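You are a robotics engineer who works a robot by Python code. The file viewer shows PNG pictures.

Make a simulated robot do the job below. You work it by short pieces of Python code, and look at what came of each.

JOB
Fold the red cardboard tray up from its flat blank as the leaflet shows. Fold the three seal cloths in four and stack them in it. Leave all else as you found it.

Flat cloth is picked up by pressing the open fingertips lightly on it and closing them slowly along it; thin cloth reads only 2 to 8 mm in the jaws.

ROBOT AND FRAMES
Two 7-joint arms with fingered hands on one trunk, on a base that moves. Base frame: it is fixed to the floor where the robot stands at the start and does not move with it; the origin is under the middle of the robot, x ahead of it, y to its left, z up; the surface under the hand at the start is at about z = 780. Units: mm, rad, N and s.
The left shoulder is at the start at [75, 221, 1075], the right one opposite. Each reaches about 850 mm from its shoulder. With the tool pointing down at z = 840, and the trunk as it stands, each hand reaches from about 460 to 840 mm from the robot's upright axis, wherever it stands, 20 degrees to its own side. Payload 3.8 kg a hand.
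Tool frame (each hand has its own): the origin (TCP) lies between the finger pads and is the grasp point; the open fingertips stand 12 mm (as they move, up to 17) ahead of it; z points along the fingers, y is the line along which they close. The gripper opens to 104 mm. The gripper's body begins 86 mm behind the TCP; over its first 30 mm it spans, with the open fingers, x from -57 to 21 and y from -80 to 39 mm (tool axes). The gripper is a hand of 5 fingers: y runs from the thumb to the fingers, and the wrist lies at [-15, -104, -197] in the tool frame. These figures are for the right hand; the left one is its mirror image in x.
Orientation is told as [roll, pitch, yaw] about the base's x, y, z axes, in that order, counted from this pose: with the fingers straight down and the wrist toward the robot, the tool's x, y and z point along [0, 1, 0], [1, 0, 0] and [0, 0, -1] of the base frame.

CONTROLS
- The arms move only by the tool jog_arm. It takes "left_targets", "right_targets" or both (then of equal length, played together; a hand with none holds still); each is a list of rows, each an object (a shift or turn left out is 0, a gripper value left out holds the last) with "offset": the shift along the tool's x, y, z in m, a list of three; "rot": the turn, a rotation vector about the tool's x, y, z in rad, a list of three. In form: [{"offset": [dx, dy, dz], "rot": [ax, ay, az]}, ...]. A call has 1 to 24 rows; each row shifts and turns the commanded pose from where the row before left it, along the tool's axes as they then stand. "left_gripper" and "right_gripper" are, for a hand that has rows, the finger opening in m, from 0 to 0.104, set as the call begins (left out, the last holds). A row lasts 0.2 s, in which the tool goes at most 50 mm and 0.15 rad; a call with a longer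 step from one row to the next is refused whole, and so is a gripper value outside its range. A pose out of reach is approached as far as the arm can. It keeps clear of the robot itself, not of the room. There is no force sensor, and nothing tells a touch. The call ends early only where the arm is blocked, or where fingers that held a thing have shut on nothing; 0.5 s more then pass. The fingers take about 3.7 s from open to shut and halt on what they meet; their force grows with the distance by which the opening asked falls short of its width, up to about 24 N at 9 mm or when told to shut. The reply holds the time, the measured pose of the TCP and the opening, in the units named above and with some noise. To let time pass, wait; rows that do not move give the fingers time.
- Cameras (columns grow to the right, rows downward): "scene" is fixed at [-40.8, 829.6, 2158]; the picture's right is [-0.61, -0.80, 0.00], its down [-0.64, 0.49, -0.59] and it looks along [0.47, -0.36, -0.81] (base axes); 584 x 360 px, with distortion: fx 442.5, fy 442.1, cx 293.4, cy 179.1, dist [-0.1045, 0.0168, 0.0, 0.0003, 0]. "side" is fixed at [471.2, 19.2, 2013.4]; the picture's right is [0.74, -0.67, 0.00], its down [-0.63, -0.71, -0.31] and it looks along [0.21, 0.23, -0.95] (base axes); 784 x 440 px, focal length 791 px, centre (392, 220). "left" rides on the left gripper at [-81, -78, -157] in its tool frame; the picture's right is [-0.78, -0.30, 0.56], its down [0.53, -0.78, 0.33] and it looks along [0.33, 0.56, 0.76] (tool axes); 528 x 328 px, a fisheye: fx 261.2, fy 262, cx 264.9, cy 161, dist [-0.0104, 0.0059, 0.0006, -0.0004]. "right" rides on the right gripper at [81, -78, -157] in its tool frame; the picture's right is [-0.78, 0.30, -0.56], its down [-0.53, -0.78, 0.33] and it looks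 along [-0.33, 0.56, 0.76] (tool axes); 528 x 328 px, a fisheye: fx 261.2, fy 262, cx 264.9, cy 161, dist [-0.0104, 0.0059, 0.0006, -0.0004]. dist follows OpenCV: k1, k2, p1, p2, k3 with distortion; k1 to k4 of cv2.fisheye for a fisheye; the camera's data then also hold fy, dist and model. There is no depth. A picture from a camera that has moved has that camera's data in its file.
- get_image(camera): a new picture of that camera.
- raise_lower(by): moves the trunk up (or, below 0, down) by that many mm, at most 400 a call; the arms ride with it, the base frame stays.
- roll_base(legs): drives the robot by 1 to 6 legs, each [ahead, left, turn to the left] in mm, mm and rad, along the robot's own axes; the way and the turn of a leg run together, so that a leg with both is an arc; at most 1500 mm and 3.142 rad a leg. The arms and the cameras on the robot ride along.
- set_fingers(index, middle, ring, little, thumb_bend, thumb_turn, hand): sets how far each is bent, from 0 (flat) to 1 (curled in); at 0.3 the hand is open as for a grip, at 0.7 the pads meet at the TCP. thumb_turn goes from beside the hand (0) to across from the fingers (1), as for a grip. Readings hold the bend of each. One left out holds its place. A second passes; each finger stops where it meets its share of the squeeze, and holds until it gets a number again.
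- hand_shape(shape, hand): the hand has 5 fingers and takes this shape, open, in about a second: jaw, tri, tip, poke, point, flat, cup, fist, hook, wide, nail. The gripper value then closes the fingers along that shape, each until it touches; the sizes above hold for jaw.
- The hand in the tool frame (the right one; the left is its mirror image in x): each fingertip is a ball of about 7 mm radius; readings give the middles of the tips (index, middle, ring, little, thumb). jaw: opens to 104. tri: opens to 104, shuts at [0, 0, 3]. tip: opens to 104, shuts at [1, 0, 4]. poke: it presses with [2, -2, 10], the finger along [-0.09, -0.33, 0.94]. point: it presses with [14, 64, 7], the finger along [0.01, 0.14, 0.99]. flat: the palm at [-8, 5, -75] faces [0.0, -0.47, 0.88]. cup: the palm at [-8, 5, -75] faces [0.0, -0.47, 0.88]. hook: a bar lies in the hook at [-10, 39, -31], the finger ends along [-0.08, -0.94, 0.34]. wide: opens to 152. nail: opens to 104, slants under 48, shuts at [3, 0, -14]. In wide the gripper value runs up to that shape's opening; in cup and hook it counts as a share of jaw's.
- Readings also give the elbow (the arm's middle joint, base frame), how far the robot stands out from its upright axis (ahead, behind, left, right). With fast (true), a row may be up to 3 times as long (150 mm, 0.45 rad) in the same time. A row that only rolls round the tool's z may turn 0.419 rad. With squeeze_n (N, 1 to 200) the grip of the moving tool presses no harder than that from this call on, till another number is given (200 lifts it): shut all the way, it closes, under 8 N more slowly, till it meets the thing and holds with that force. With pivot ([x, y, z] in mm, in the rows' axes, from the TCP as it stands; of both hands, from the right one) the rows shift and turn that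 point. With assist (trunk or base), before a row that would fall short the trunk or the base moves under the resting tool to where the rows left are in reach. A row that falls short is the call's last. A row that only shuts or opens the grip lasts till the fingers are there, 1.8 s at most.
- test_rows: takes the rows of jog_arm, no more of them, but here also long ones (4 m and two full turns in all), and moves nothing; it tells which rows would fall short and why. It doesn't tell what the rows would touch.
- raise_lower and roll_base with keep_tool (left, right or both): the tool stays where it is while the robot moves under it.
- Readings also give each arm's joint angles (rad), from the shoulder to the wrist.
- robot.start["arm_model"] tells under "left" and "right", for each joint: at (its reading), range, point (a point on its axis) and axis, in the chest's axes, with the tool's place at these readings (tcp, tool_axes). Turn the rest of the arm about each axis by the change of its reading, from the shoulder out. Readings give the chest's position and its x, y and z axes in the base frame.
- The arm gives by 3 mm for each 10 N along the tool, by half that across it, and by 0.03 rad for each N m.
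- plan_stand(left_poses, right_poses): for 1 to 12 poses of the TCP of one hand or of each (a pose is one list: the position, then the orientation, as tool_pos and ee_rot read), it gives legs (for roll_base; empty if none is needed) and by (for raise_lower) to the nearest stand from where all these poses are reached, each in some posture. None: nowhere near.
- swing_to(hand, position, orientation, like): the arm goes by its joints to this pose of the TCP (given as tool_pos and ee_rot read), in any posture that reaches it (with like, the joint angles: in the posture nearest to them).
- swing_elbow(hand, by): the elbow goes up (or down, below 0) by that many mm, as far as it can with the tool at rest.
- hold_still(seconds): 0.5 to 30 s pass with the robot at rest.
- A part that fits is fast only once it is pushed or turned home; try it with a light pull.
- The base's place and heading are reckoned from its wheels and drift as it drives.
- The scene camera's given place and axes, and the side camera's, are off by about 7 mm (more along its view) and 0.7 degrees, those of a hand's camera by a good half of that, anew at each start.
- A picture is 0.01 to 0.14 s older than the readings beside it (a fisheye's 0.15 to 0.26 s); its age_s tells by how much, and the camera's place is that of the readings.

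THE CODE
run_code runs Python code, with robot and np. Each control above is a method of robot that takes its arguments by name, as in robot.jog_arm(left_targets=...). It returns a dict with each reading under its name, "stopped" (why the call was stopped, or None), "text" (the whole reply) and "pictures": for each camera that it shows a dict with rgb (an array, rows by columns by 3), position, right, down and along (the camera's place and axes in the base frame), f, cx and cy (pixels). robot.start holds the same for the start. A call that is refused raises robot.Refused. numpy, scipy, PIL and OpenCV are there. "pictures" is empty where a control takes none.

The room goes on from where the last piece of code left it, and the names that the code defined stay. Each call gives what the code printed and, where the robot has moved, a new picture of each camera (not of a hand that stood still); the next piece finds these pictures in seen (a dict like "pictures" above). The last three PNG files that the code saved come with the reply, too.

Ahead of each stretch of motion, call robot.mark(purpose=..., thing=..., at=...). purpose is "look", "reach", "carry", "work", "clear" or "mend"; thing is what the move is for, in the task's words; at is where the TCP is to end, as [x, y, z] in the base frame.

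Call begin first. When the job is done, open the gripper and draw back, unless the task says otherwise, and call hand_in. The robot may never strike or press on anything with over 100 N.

Request:
begin()

```text
The code runs in /workdir/runs/start0.
clock: 0.0
left_tool_pos: [409.0, 452.3, 985.4]
left_ee_rot: [0.0, 0.005, -0.007]
left_gripper_width: 103.7
left_shape: jaw
left_bend: [0.3, 0.3, 0.3, 0.3, 0.3, 0.97]
left_fingertips: [[-6.0, 57.9, 2.3], [10.9, 58.6, 4.5], [27.4, 60.0, 0.2], [43.5, 57.0, -19.0], [-0.5, -58.6, 1.6]]
left_joint angles: [0.007, 1.08, 0.899, 2.126, 1.297, -1.714, 0.148]
left_elbow: [67.0, 490.0, 957.1]
right_tool_pos: [594.8, 15.2, 899.2]
right_ee_rot: [-0.005, 0.001, -0.007]
right_gripper_width: 103.7
right_shape: jaw
right_bend: [0.3, 0.3, 0.3, 0.3, 0.3, 0.97]
right_fingertips: [[5.7, 57.4, 3.1], [-10.7, 58.8, 3.5], [-28.5, 58.9, 0.0], [-42.9, 56.7, -18.9], [-0.2, -59.3, 1.7]]
right_joint angles: [1.086, -0.035, -0.635, 1.613, 0.096, -1.808, 0.654]
right_elbow: [310.2, -193.9, 903.0]
trunk travel left (down, up): [-161.0, 295.0]
robot x, y, heading: [1.8, -1.4, -0.001]
stands out: [670.0, 320.0, 560.0, 300.0]
chest position: [35.8, 0.0, 1084.3]
chest axes: [[0.9741, -0.0001, -0.2261], [0.0001, 1.0, -0.0001], [0.2261, 0.0001, 0.9741]]
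at 0 s; pictures: scene, right, left, side
```

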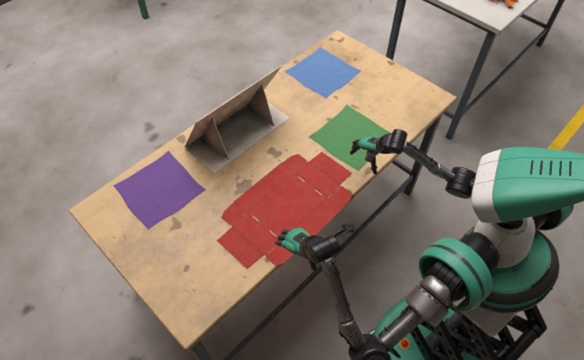

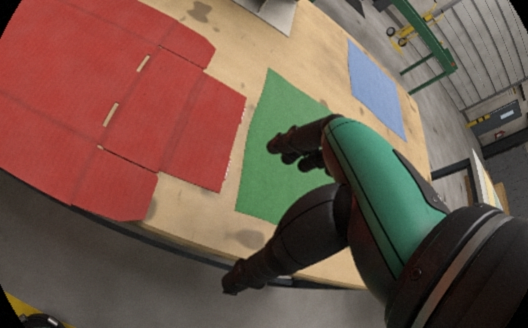

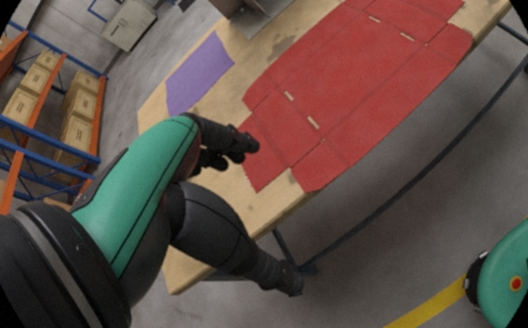

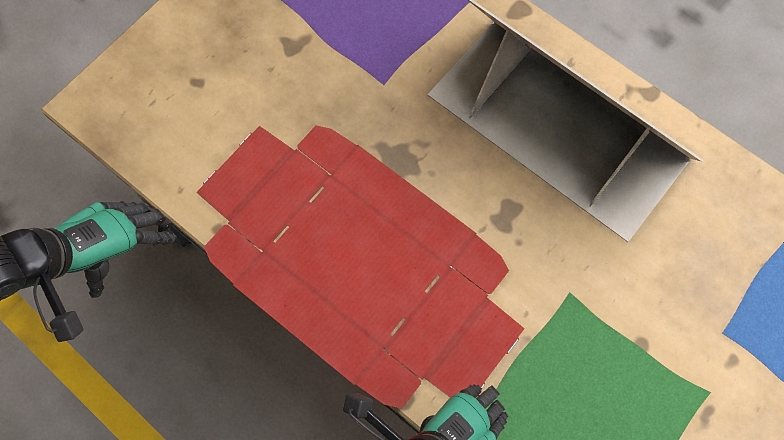

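```python
import numpy as np, cv2, json
from PIL import Image
print(robot.start.keys())
print(robot.start['text'])
print(json.dumps(robot.start['arm_model'], default=str))
P=robot.start['pictures']
for k,v in P.items():
    print(k,{a:b for a,b in v.items() if a!='rgb'})
def save(name,rgb,s=2,box=None):
    im=Image.fromarray(np.asarray(rgb).astype(np.uint8))
    if box: im=im.crop(box)
    im=im.resize((int(im.width*s),int(im.height*s)),Image.LANCZOS); im.save(name)
save('a.png',P['scene']['rgb'],3)
save('b.png',P['side']['rgb'],2)
save('c.png',P['right']['rgb'],3)
```

```text
dict_keys(['stopped', 'text', 'clock', 'left_tool_pos', 'left_ee_rot', 'left_gripper_width', 'left_shape', 'left_bend', 'left_fingertips', 'left_joint angles', 'left_elbow', 'right_tool_pos', 'right_ee_rot', 'right_gripper_width', 'right_shape', 'right_bend', 'right_fingertips', 'right_joint angles', 'right_elbow', 'trunk travel left (down, up)', 'robot x, y, heading', 'stands out', 'chest position', 'chest axes', 'pictures', 'arm_model'])
clock: 0.0
left_tool_pos: [409.0, 452.3, 985.4]
left_ee_rot: [0.0, 0.005, -0.007]
left_gripper_width: 103.7
left_shape: jaw
left_bend: [0.3, 0.3, 0.3, 0.3, 0.3, 0.97]
left_fingertips: [[-6.0, 57.9, 2.3], [10.9, 58.6, 4.5], [27.4, 60.0, 0.2], [43.5, 57.0, -19.0], [-0.5, -58.6, 1.6]]
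left_joint angles: [0.007, 1.08, 0.899, 2.126, 1.297, -1.714, 0.148]
left_elbow: [67.0, 490.0, 957.1]
right_tool_pos: [594.8, 15.2, 899.2]
right_ee_rot: [-0.005, 0.001, -0.007]
right_gripper_width: 103.7
right_shape: jaw
right_bend: [0.3, 0.3, 0.3, 0.3, 0.3, 0.97]
right_fingertips: [[5.7, 57.4, 3.1], [-10.7, 58.8, 3.5], [-28.5, 58.9, 0.0], [-42.9, 56.7, -18.9], [-0.2, -59.3, 1.7]]
right_joint angles: [1.086, -0.035, -0.635, 1.613, 0.096, -1.808, 0.654]
right_elbow: [310.2, -193.9, 903.0]
trunk travel left (down, up): [-161.0, 295.0]
robot x, y, heading: [1.8, -1.4, -0.001]
stands out: [670.0, 320.0, 560.0, 300.0]
chest position: [35.8, 0.0, 1084.3]
chest axes: [[0.9741, -0.0001, -0.2261], [0.0001, 1.0, -0.0001], [0.2261, 0.0001, 0.9741]]
{"left": {"at": [0.0075, 1.08123, 0.89919, 2.12511, 1.29661, -1.71322, 0.14853], "range": [[-1.15192, 2.96706], [-0.40143, 2.56563], [-2.56563, 2.56563], [0.03491, 2.51327], [-2.86234, 2.86234], [-2.00713, 2.00713], [-3.00197, 3.00197]], "point": [[39.7, 151.9, 0.2], [39.7, 220.9, 0.2], [40.0, 298.3, -41.0], [59.0, 489.6, -116.5], [123.5, 501.6, -29.4], [240.0, 467.8, 157.7], [282.0, 467.5, 122.2]], "axis": [[0.0, -1.0, -0.0001], [1.0, 0.0, 0.0078], [-0.0036, -0.8826, 0.4701], [0.7871, -0.2925, -0.543], [-0.5225, 0.1516, -0.839], [-0.1024, -0.9881, -0.1148], [-0.7637, 0.0041, 0.6455]], "slides": [false, false, false, false, false, false, false], "tcp": [385.5, 452.1, -11.5], "tool_axes": [[0.0069, 1.0, 0.0018], [0.9751, -0.0071, 0.2215], [0.2215, 0.0002, -0.9752]]}, "right": {"at": [1.08525, -0.03421, -0.63478, 1.61251, 0.09547, -1.80886, 0.65415], "range": [[-1.15192, 2.96706], [-0.40143, 2.56563], [-2.56563, 2.56563], [0.03491, 2.51327], [-2.86234, 2.86234], [-2.00713, 2.00713], [-3.00197, 3.00197]], "point": [[39.7, -152.2, 0.2], [39.7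, -221.3, 0.2], [117.1, -218.2, -40.7], [308.4, -193.7, -114.6], [368.6, -130.0, -49.8], [440.0, 1.8, 115.4], [482.1, 1.4, 80.0]], "axis": [[0.0, -1.0, -0.0001], [-0.4665, 0.0001, -0.8845], [0.884, 0.0344, -0.4663], [0.3011, -0.8048, 0.5116], [0.3204, 0.5907, 0.7406], [0.3854, -0.7955, 0.4677], [0.7654, -0.0076, -0.6436]], "slides": [false, false, false, false, false, false, false], "tcp": [586.1, 15.2, -53.5], "tool_axes": [[0.0079, 1.0, -0.0025], [0.9746, -0.0071, 0.224], [0.2239, -0.0042, -0.9746]]}}
scene {'position': array([ -40.8,  829.6, 2158. ]), 'right': array([-0.6063, -0.7952,  0.    ]), 'down': array([-0.6413,  0.4889, -0.5914]), 'along': array([ 0.4703, -0.3586, -0.8064]), 'f': 442.5, 'cx': 293.4, 'cy': 179.1, 'fy': 442.1, 'dist': array([-0.1045,  0.0168,  0.    ,  0.0003,  0.    ]), 'model': 'radial', 'age_s': 0.089}
right {'position': array([ 517.2,   97.9, 1055.9]), 'right': array([ 0.2922, -0.7743,  0.5613]), 'down': array([-0.781 , -0.532 , -0.3273]), 'along': array([ 0.552 , -0.3427, -0.7602]), 'f': 261.2, 'cx': 264.9, 'cy': 161.0, 'fy': 262.0, 'dist': array([-0.0104,  0.0059,  0.0006, -0.0004]), 'model': 'fisheye', 'age_s': 0.17}
left {'position': array([ 330.9,  372.2, 1142.7]), 'right': array([-0.3038, -0.7755, -0.5534]), 'down': array([-0.775 ,  0.5391, -0.3298]), 'along': array([ 0.5542,  0.3287, -0.7647]), 'f': 261.2, 'cx': 264.9, 'cy': 161.0, 'fy': 262.0, 'dist': array([-0.0104,  0.0059,  0.0006, -0.0004]), 'model': 'fisheye', 'age_s': 0.249}
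side {'position': array([ 471.2,   19.2, 2013.4]), 'right': array([ 0.7448, -0.6673,  0.    ]), 'down': array([-0.634 , -0.7076, -0.3121]), 'along': array([ 0.2082,  0.2324, -0.9501]), 'f': 791.4, 'cx': 392.0, 'cy': 220.0, 'age_s': 0.076}
at 0 s; pictures: a.png, b.png, c.png
```

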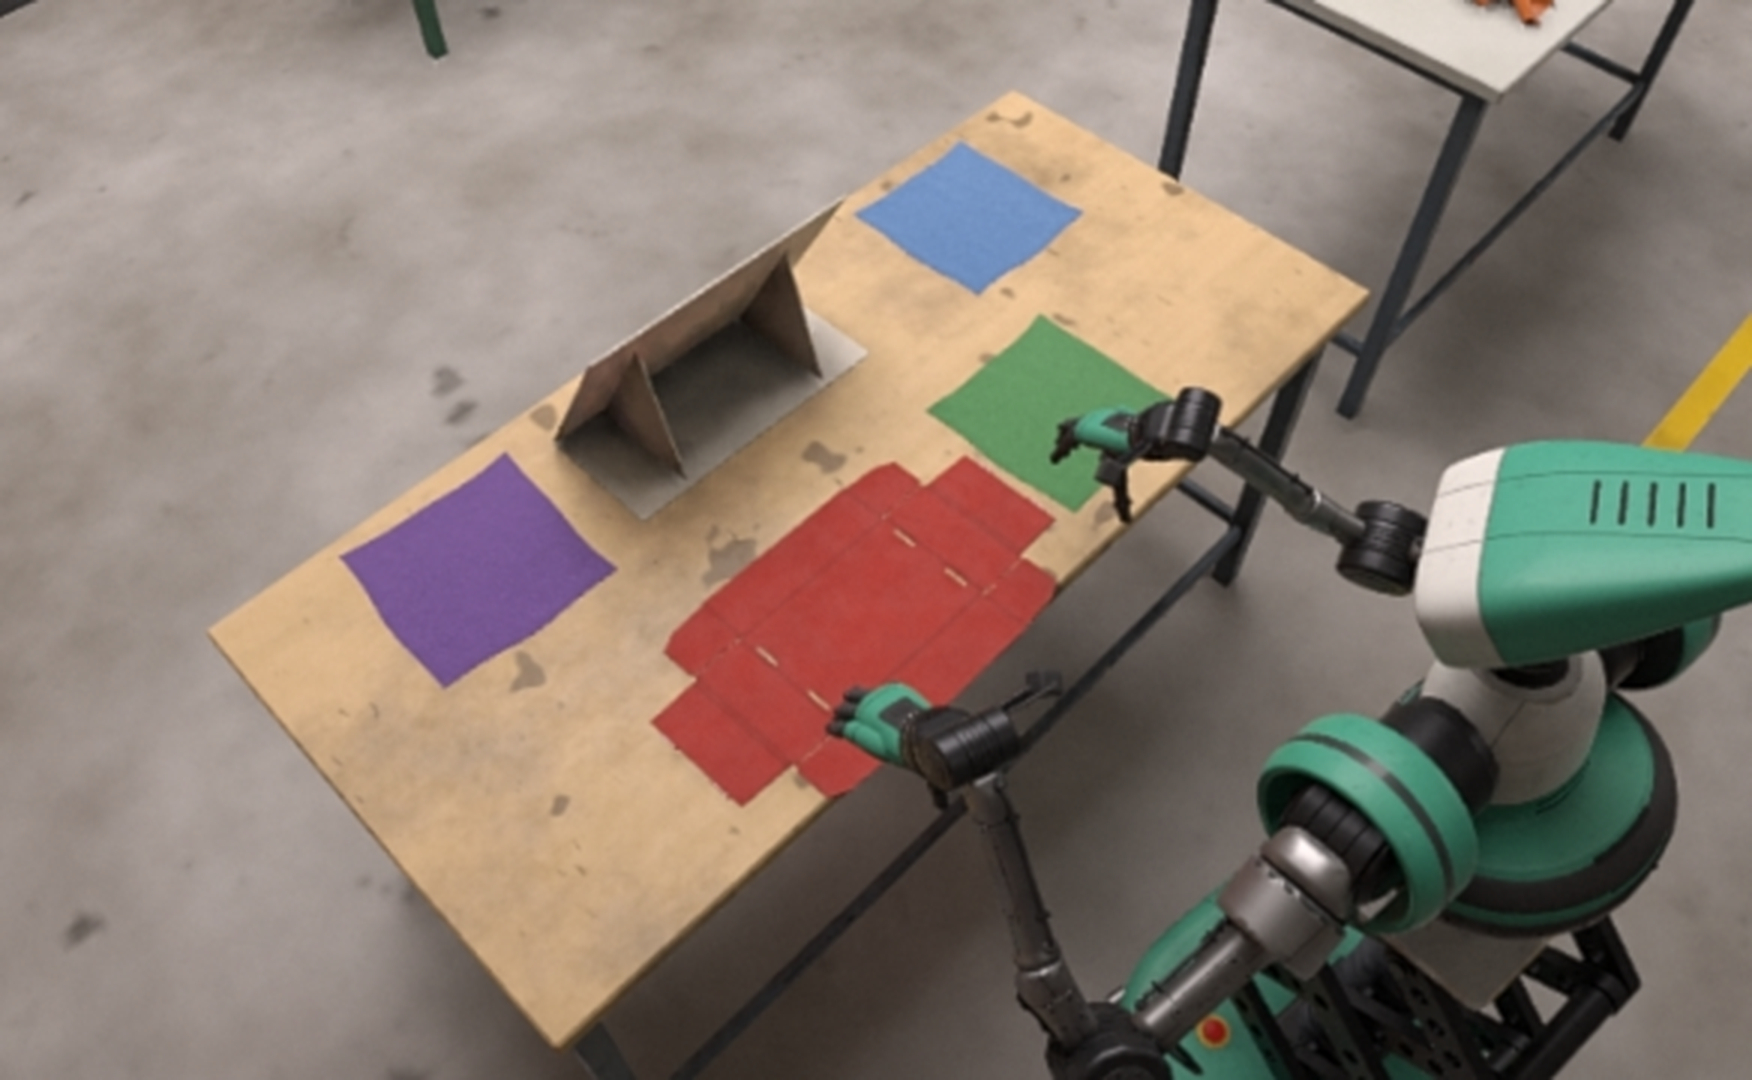

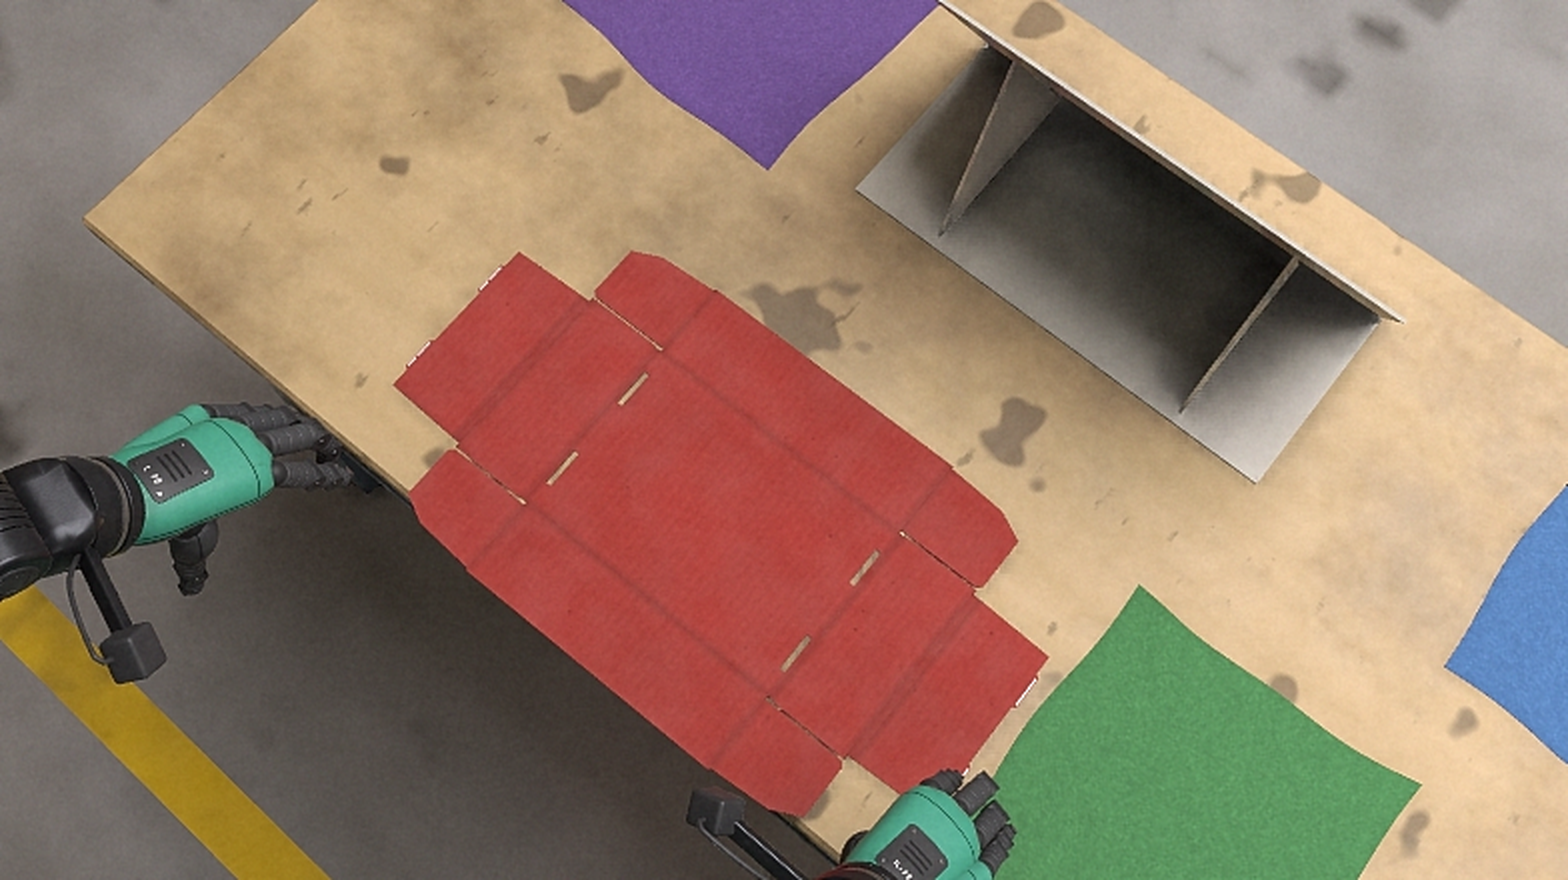

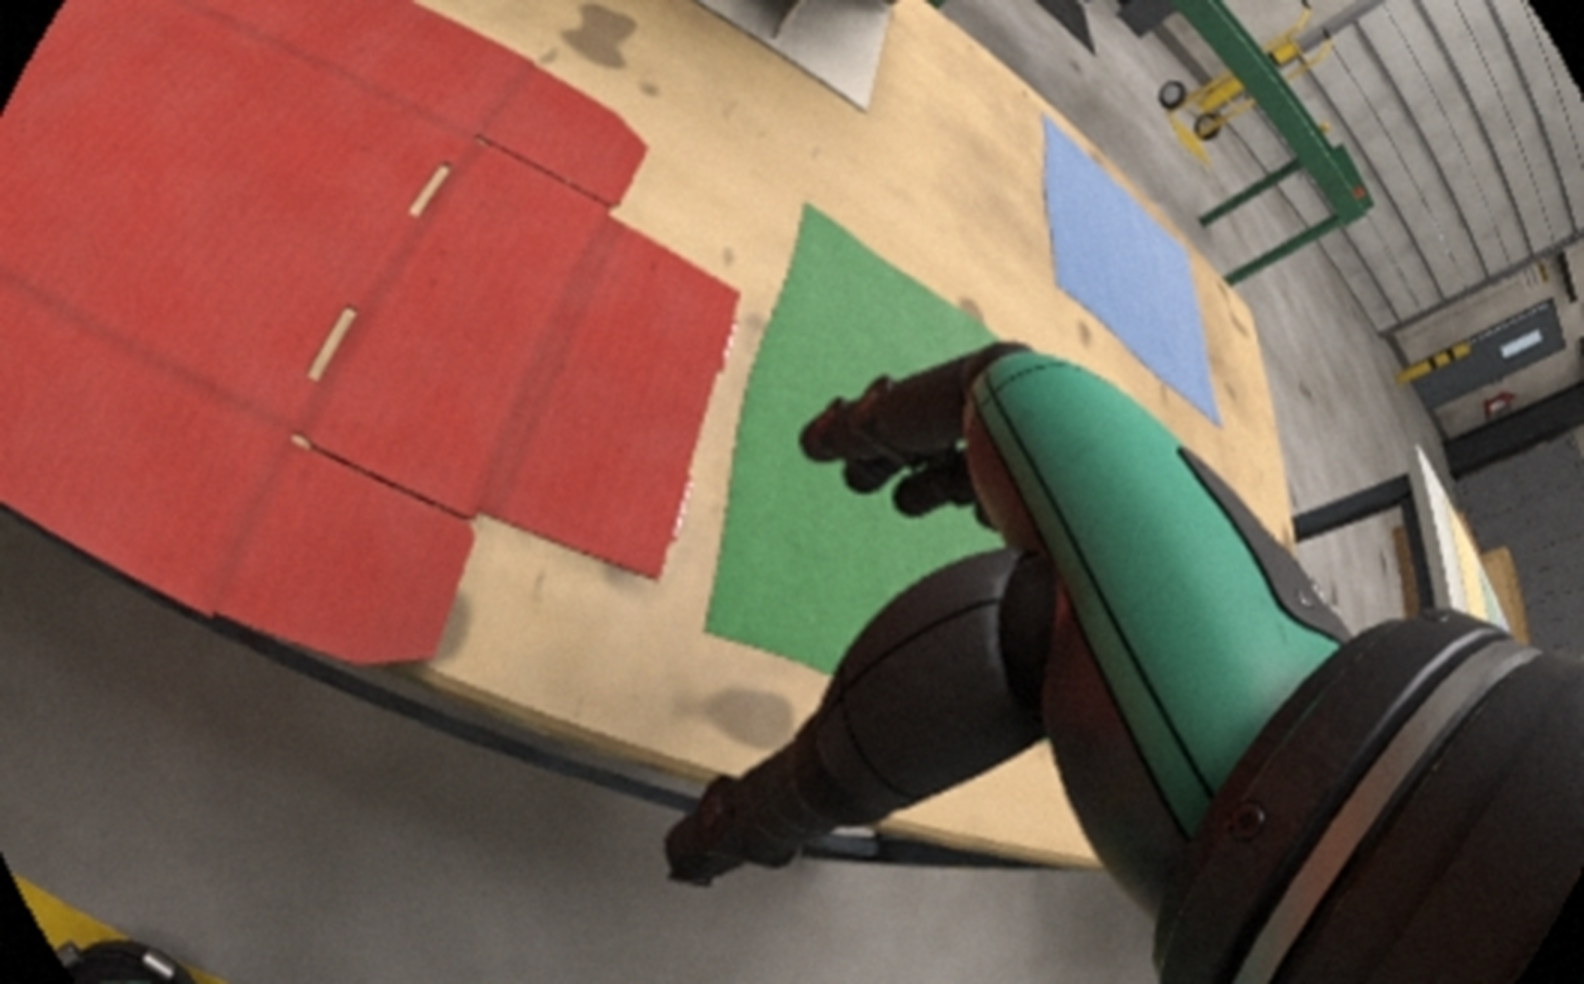

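```python
lib = r'''
import numpy as np, cv2
from PIL import Image, ImageDraw
from scipy.spatial.transform import Rotation as Rot
def camR(c): return np.array([c['right'],c['down'],c['along']],float)
def project(c,Pw):
    Pw=np.asarray(Pw,float); sh=Pw.shape[:-1]
    q=(Pw.reshape(-1,3)-np.asarray(c['position'],float))@camR(c).T
    f=c['f']; fy=c.get('fy',f); m=c.get('model'); d=c.get('dist')
    if m=='fisheye':
        r=np.hypot(q[:,0],q[:,1])+1e-12; th=np.arctan2(r,q[:,2])
        td=th*(1+d[0]*th**2+d[1]*th**4+d[2]*th**6+d[3]*th**8)
        x=q[:,0]/r*td; y=q[:,1]/r*td
        x[th>1.6]=1e4
    else:
        x=q[:,0]/q[:,2]; y=q[:,1]/q[:,2]
        if d is not None:
            r2=x*x+y*y; k=1+d[0]*r2+d[1]*r2**2+d[4]*r2**3
            x,y=x*k+2*d[2]*x*y+d[3]*(r2+2*x*x), y*k+d[2]*(r2+2*y*y)+2*d[3]*x*y
        x[q[:,2]<=0]=1e4
    return np.stack([x*f+c['cx'],y*fy+c['cy']],-1).reshape(sh+(2,))
def ray(c,uv):
    uv=np.asarray(uv,float).reshape(-1,2)
    f=c['f']; fy=c.get('fy',f); m=c.get('model'); d=c.get('dist')
    x=(uv[:,0]-c['cx'])/f; y=(uv[:,1]-c['cy'])/fy
    if m=='fisheye':
        td=np.hypot(x,y)+1e-12; th=td.copy()
        for _ in range(20): th=td/(1+d[0]*th**2+d[1]*th**4+d[2]*th**6+d[3]*th**8)
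        v=np.stack([x/td*np.sin(th),y/td*np.sin(th),np.cos(th)],-1)
    else:
        if d is not None:
            K=np.array([[f,0,c['cx']],[0,fy,c['cy']],[0,0,1.]])
            p=cv2.undistortPoints(uv.reshape(-1,1,2),K,np.asarray(d,float)).reshape(-1,2); x,y=p[:,0],p[:,1]
        v=np.stack([x,y,np.ones_like(x)],-1); v/=np.linalg.norm(v,axis=1)[:,None]
    return v@camR(c)
def onz(c,uv,z=780):
    v=ray(c,uv); p=np.asarray(c['position'],float)
    return (p+v*((z-p[2])/v[:,2])[:,None]).squeeze()
def tri(obs):
    A=np.zeros((3,3)); b=np.zeros(3)
    for c,uv in obs:
        v=ray(c,uv)[0]; M=np.eye(3)-np.outer(v,v); A+=M; b+=M@np.asarray(c['position'],float)
    X=np.linalg.solve(A,b)
    return X,[float(np.linalg.norm(project(c,X)-uv)) for c,uv in obs]
def save(name,rgb,s=2,box=None):
    im=Image.fromarray(np.asarray(rgb).astype(np.uint8))
    if box: im=im.crop(box)
    im=im.resize((int(im.width*s),int(im.height*s)),Image.LANCZOS); im.save(name)
def ortho(c,x0,x1,y0,y1,z=780,s=1.0,grid=50,name=None,pts=None):
    xs=x1-np.arange(int((x1-x0)*s))/s; ys=y1-np.arange(int((y1-y0)*s))/s
    X,Y=np.meshgrid(xs,ys,indexing='ij'); uv=project(c,np.stack([X,Y,np.full_like(X,z)],-1)).astype(np.float32)
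    img=cv2.remap(np.asarray(c['rgb']).astype(np.uint8),uv[...,0],uv[...,1],cv2.INTER_CUBIC)
    if name is None: return img
    im=Image.fromarray(img); d=ImageDraw.Draw(im,'RGBA')
    if grid:
        for x in np.arange(np.ceil(x0/grid)*grid,x1,grid):
            r=(x1-x)*s; d.line([(0,r),(im.width,r)],fill=(255,255,255,60)); d.text((2,r-11),str(int(x)),fill=(0,255,255,255))
        for y in np.arange(np.ceil(y0/grid)*grid,y1,grid):
            q=(y1-y)*s; d.line([(q,0),(q,im.height)],fill=(255,255,255,60)); d.text((q+2,2),str(int(y)),fill=(0,255,255,255))
    if pts is not None:
        for p in pts:
            q=(y1-p[1])*s; r=(x1-p[0])*s; d.ellipse([q-2,r-2,q+2,r+2],fill=(255,255,0,255))
    im.save(name); return img
'''
open('lib.py','w').write(lib); exec(lib)
ortho(P['side'],400,1250,-600,950,s=1.0,name='a.png')
ortho(P['scene'],400,1250,-600,1050,s=1.0,name='b.png')
ortho(P['side'],450,900,0,650,s=2.4,name='c.png');
```

```text
at 0 s; pictures: a.png, b.png, c.png
```

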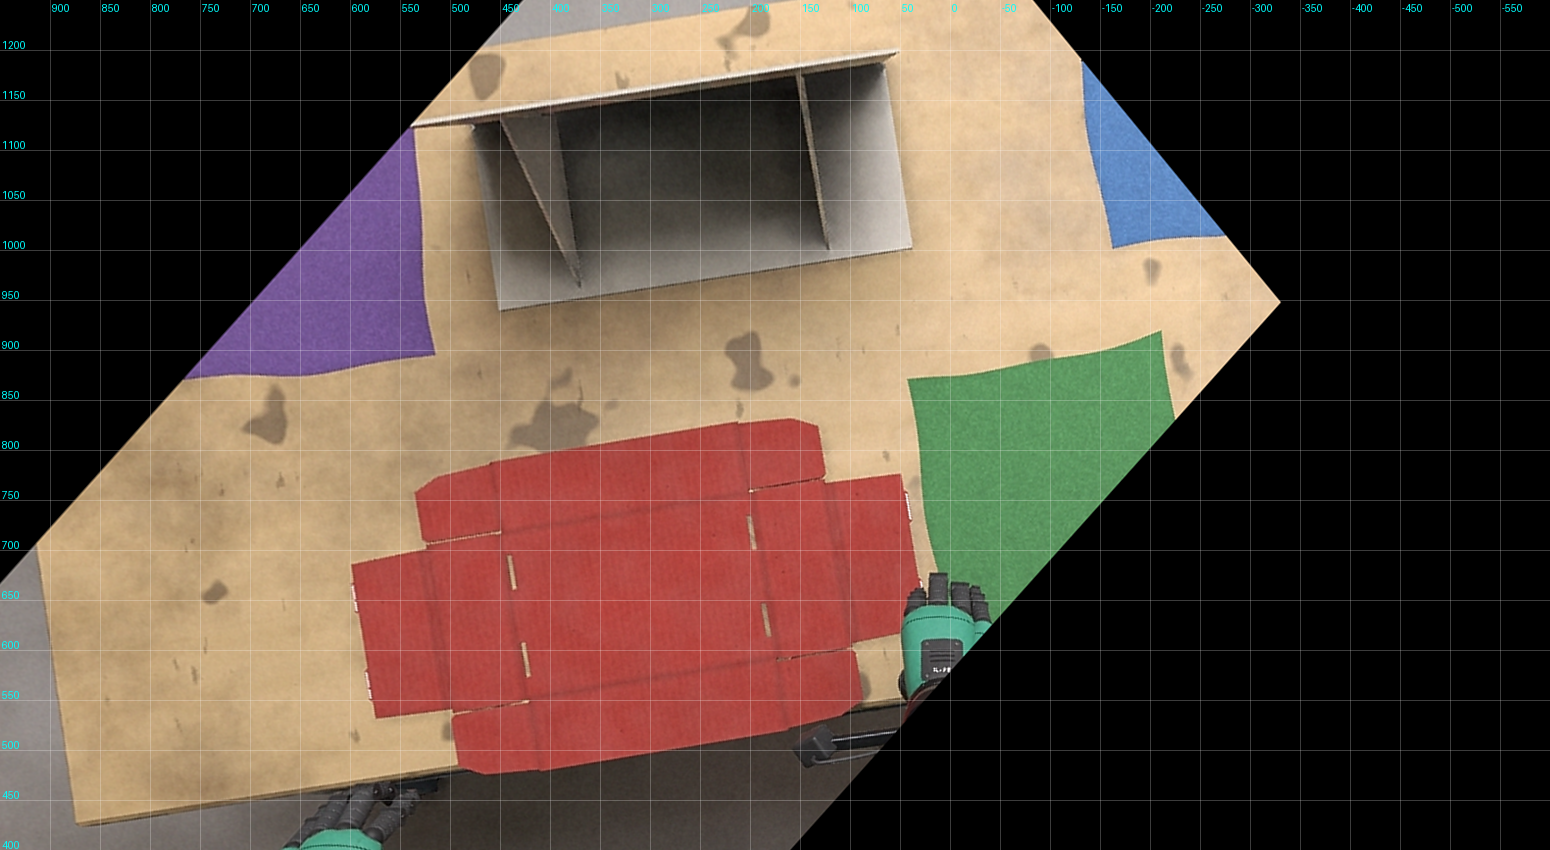

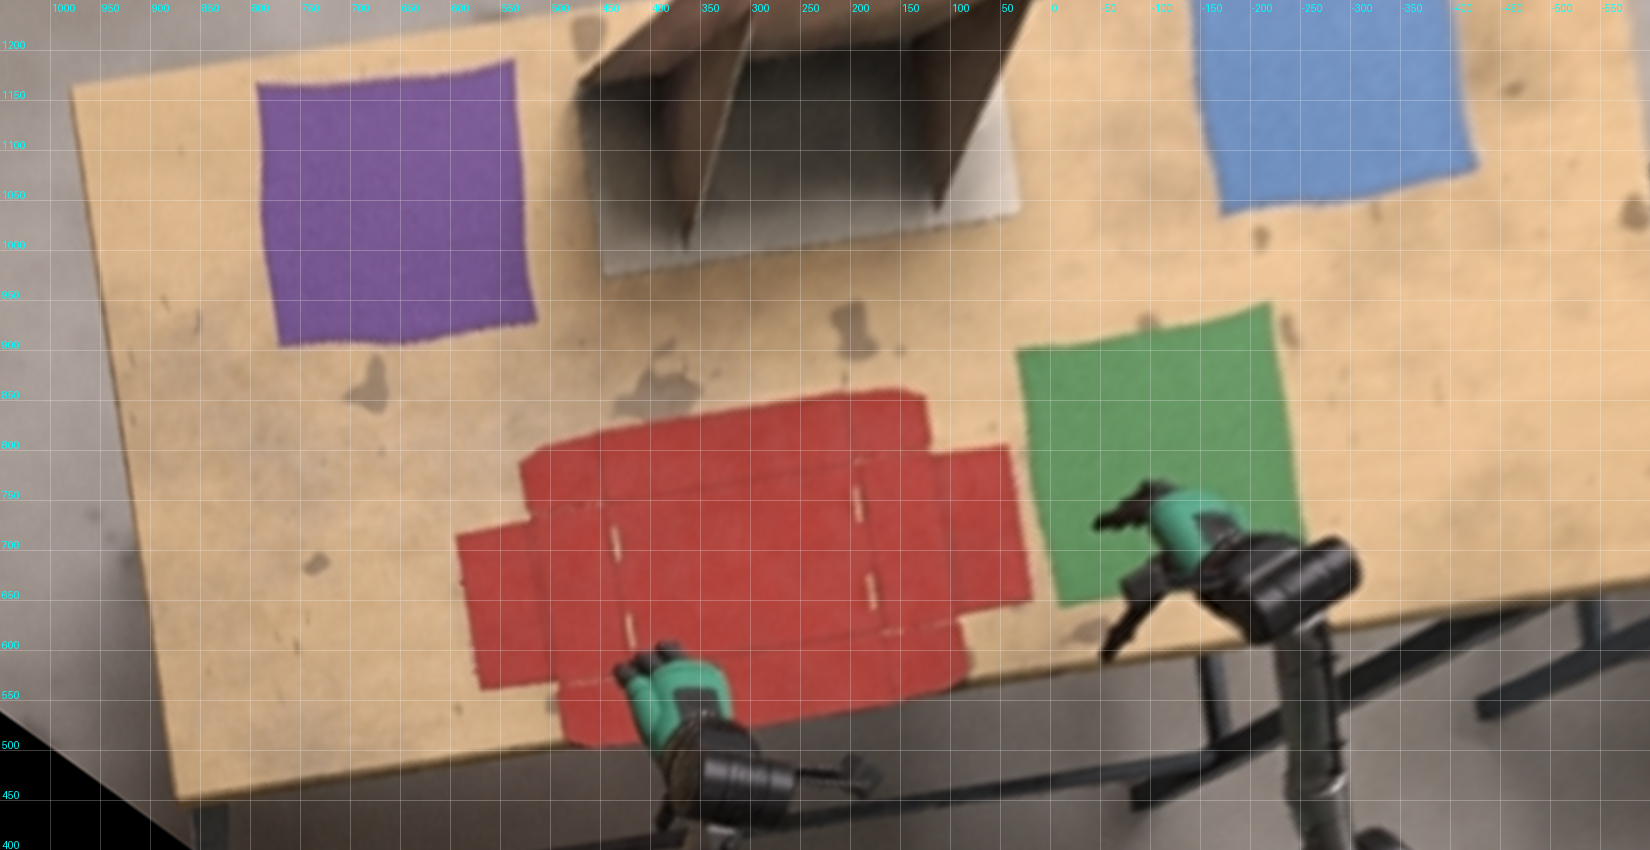

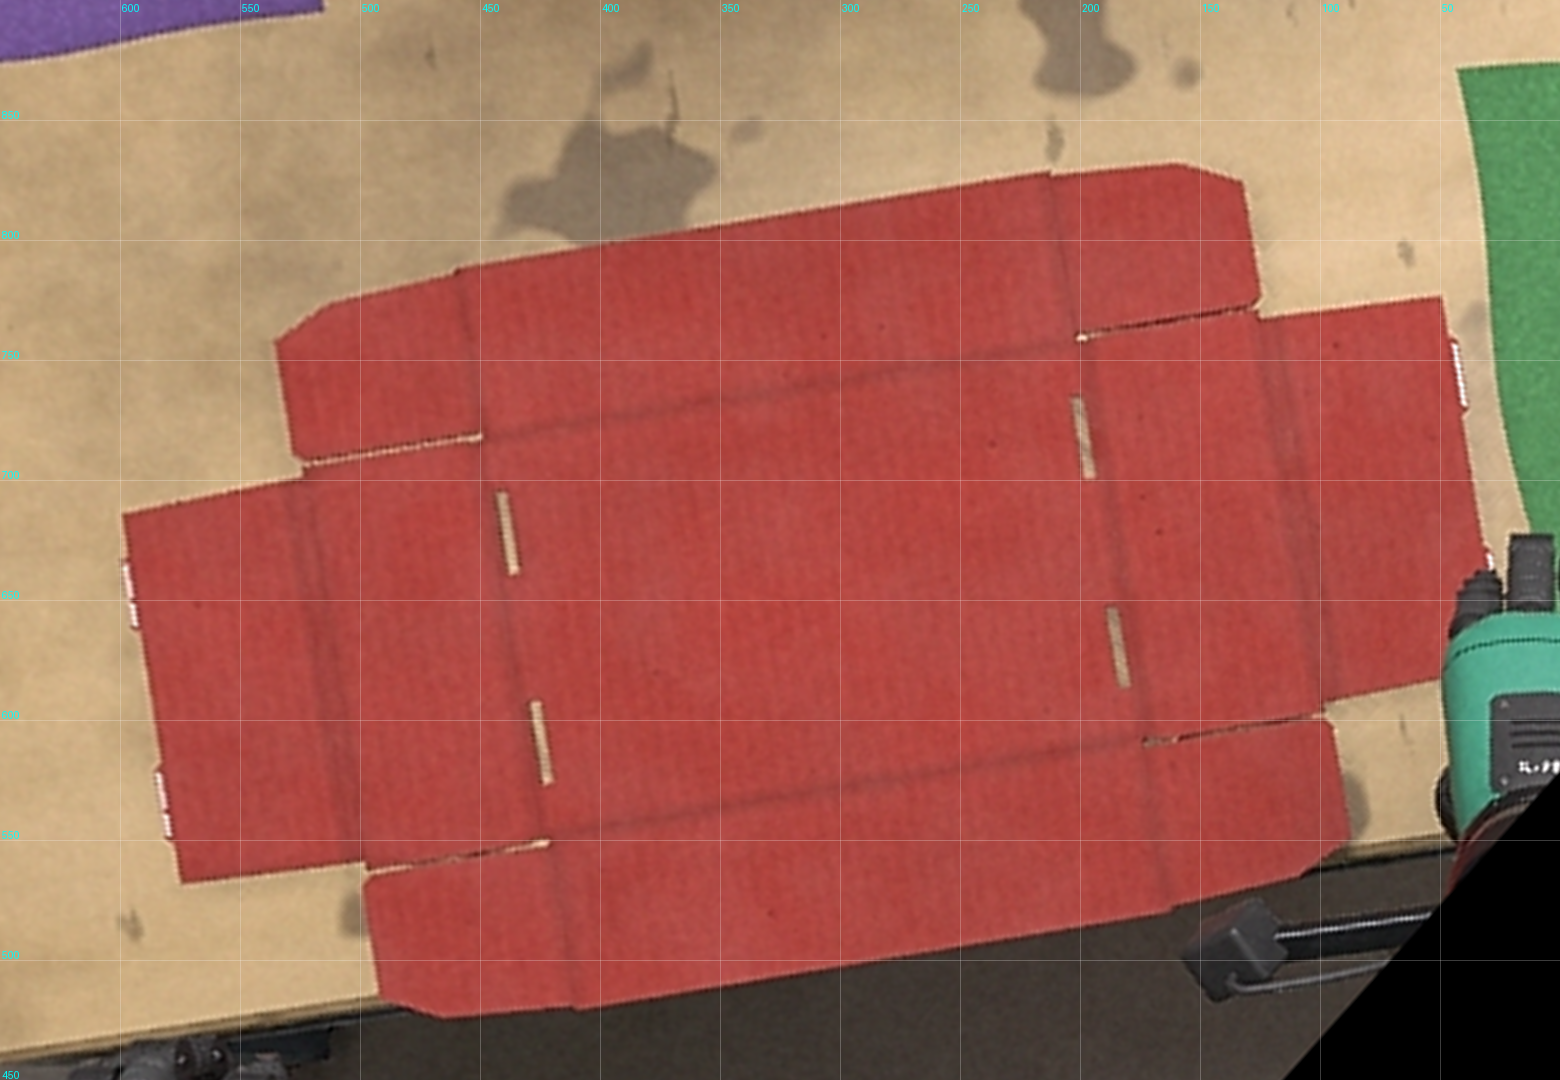

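```python
def grab(cam,n=6):
    ims=[]
    for i in range(n):
        r=robot.get_image(camera=cam); c=r['pictures'][cam]; ims.append(np.asarray(c['rgb'],float))
    c=dict(c); c['rgb']=np.clip(np.mean(ims,0),0,255).astype(np.uint8); return c
S0={k:grab(k) for k in ['scene','side','left','right']}
g=lambda im,gm:(255*(im/255.)**gm).astype(np.uint8)
save('a.png',g(S0['scene']['rgb'],0.6),10,(170,55,310,185))
save('b.png',g(S0['side']['rgb'],0.7),5,(420,0,720,250))
save('c.png',S0['left']['rgb'],3)
print(robot.get_image(camera='side')['text'])
```

```text
taken
at 0 s; pictures: a.png, b.png, c.png
```

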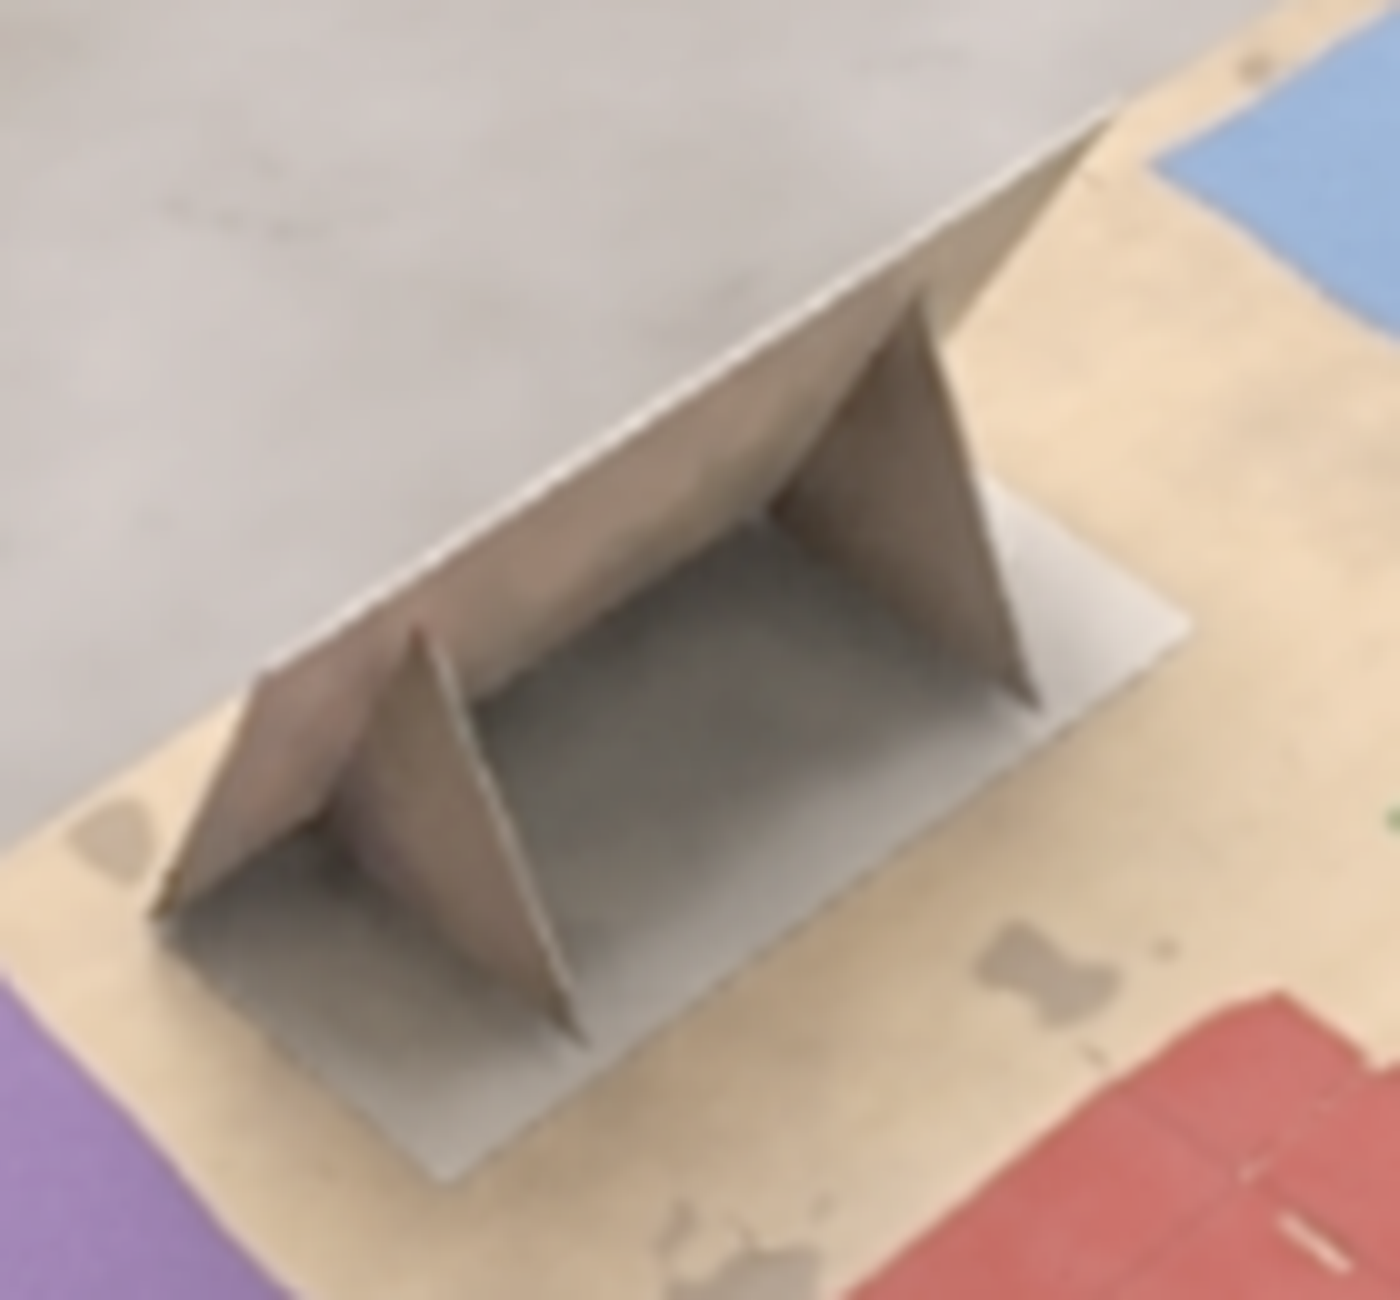

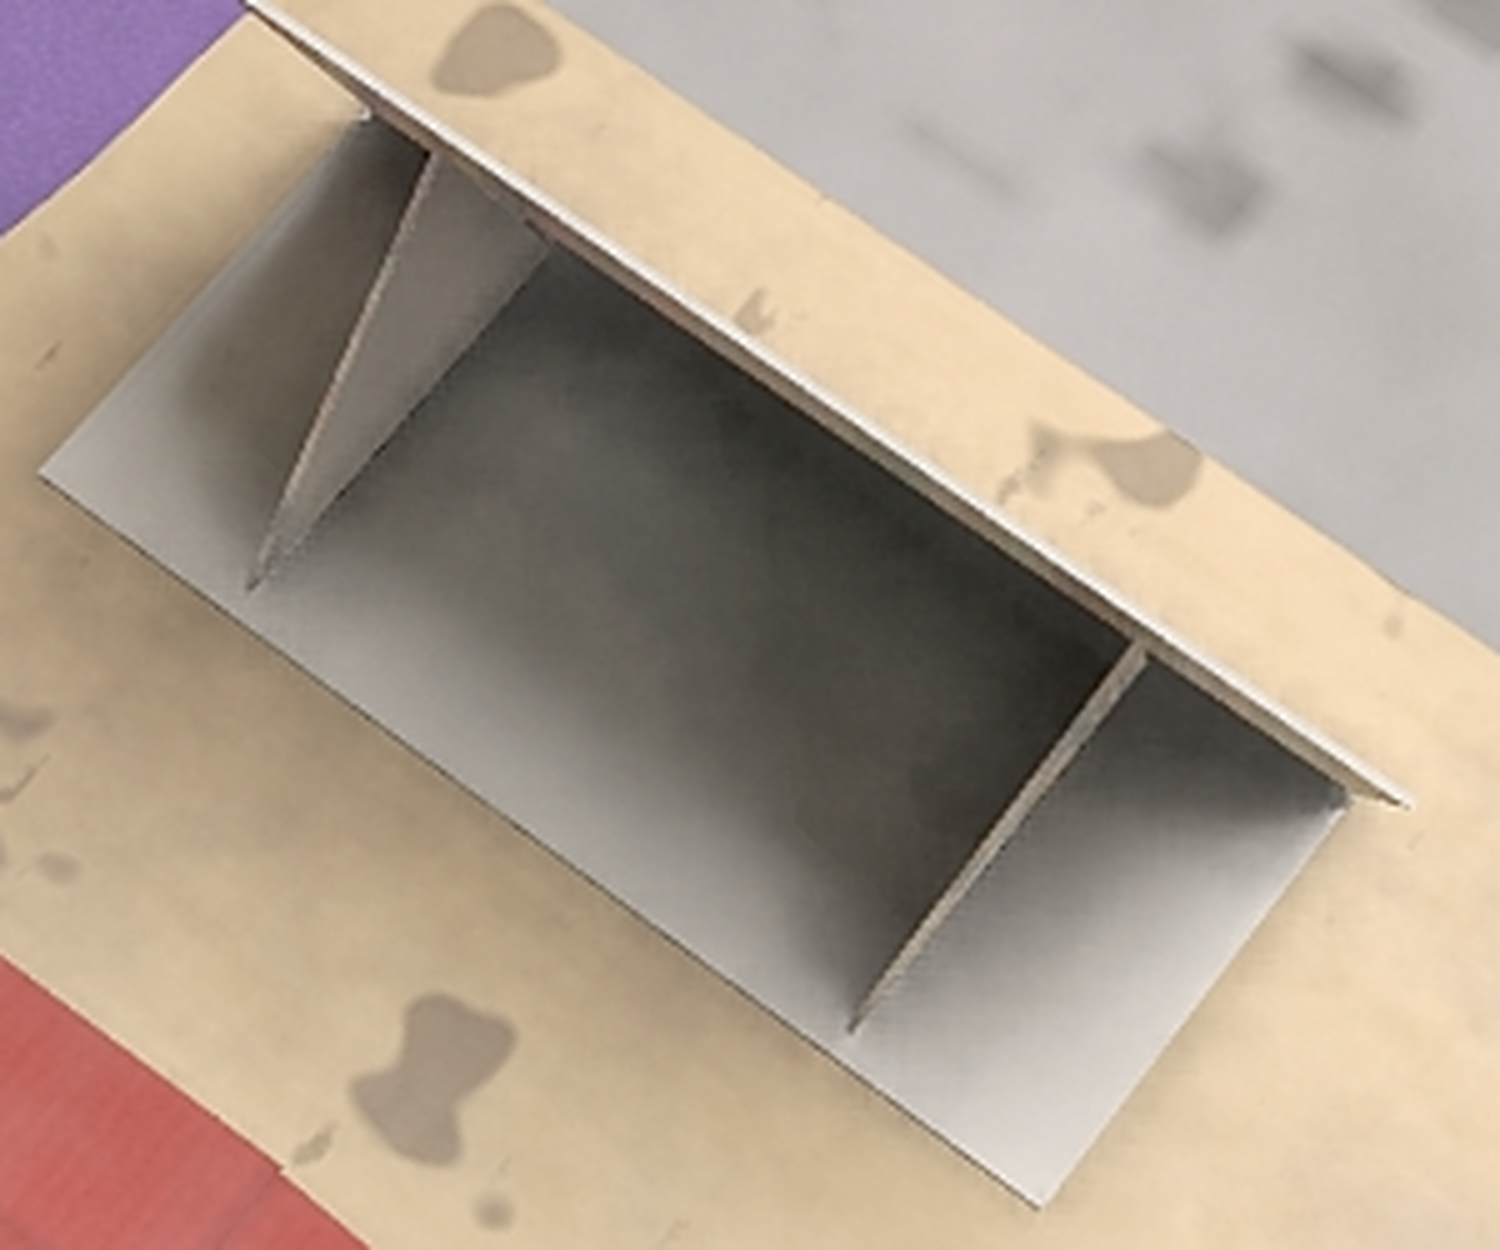

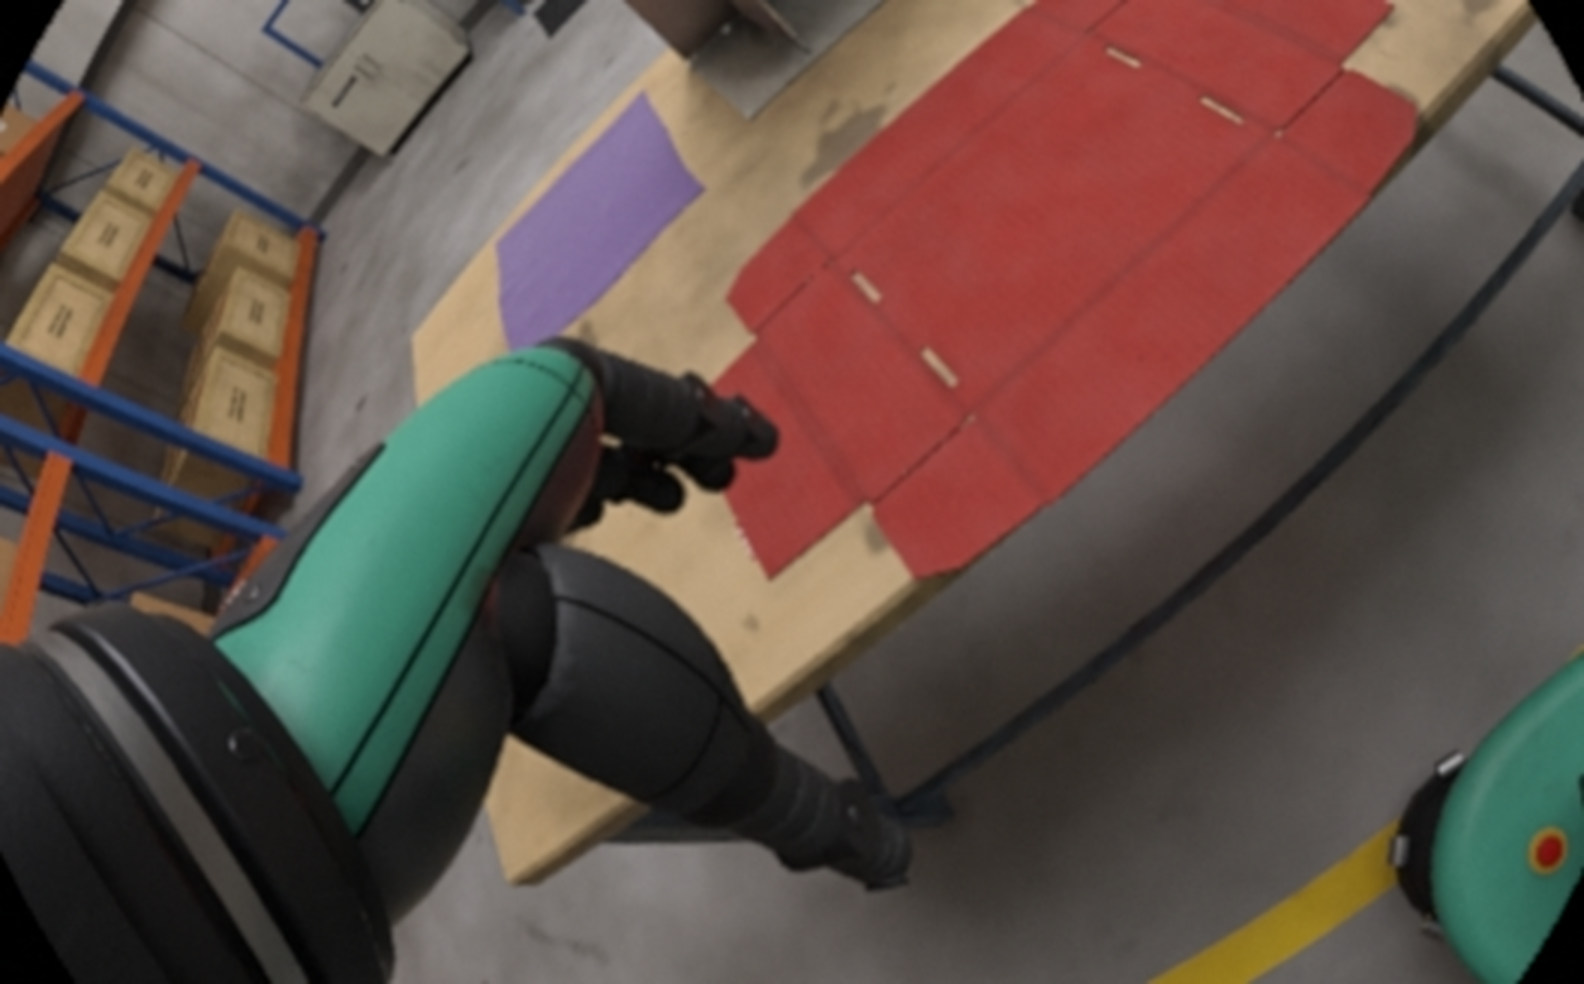

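```python
import os
print(os.cpu_count())
print([m for m in dir(robot) if not m.startswith('_')])
save('a.png',S0['right']['rgb'],7,(60,20,290,240))
save('b.png',S0['side']['rgb'],7,(185,110,385,310))
save('c.png',S0['side']['rgb'],7,(340,220,540,420))
```

```text
2
['Refused', 'start']
at 0 s; pictures: a.png, b.png, c.png
```

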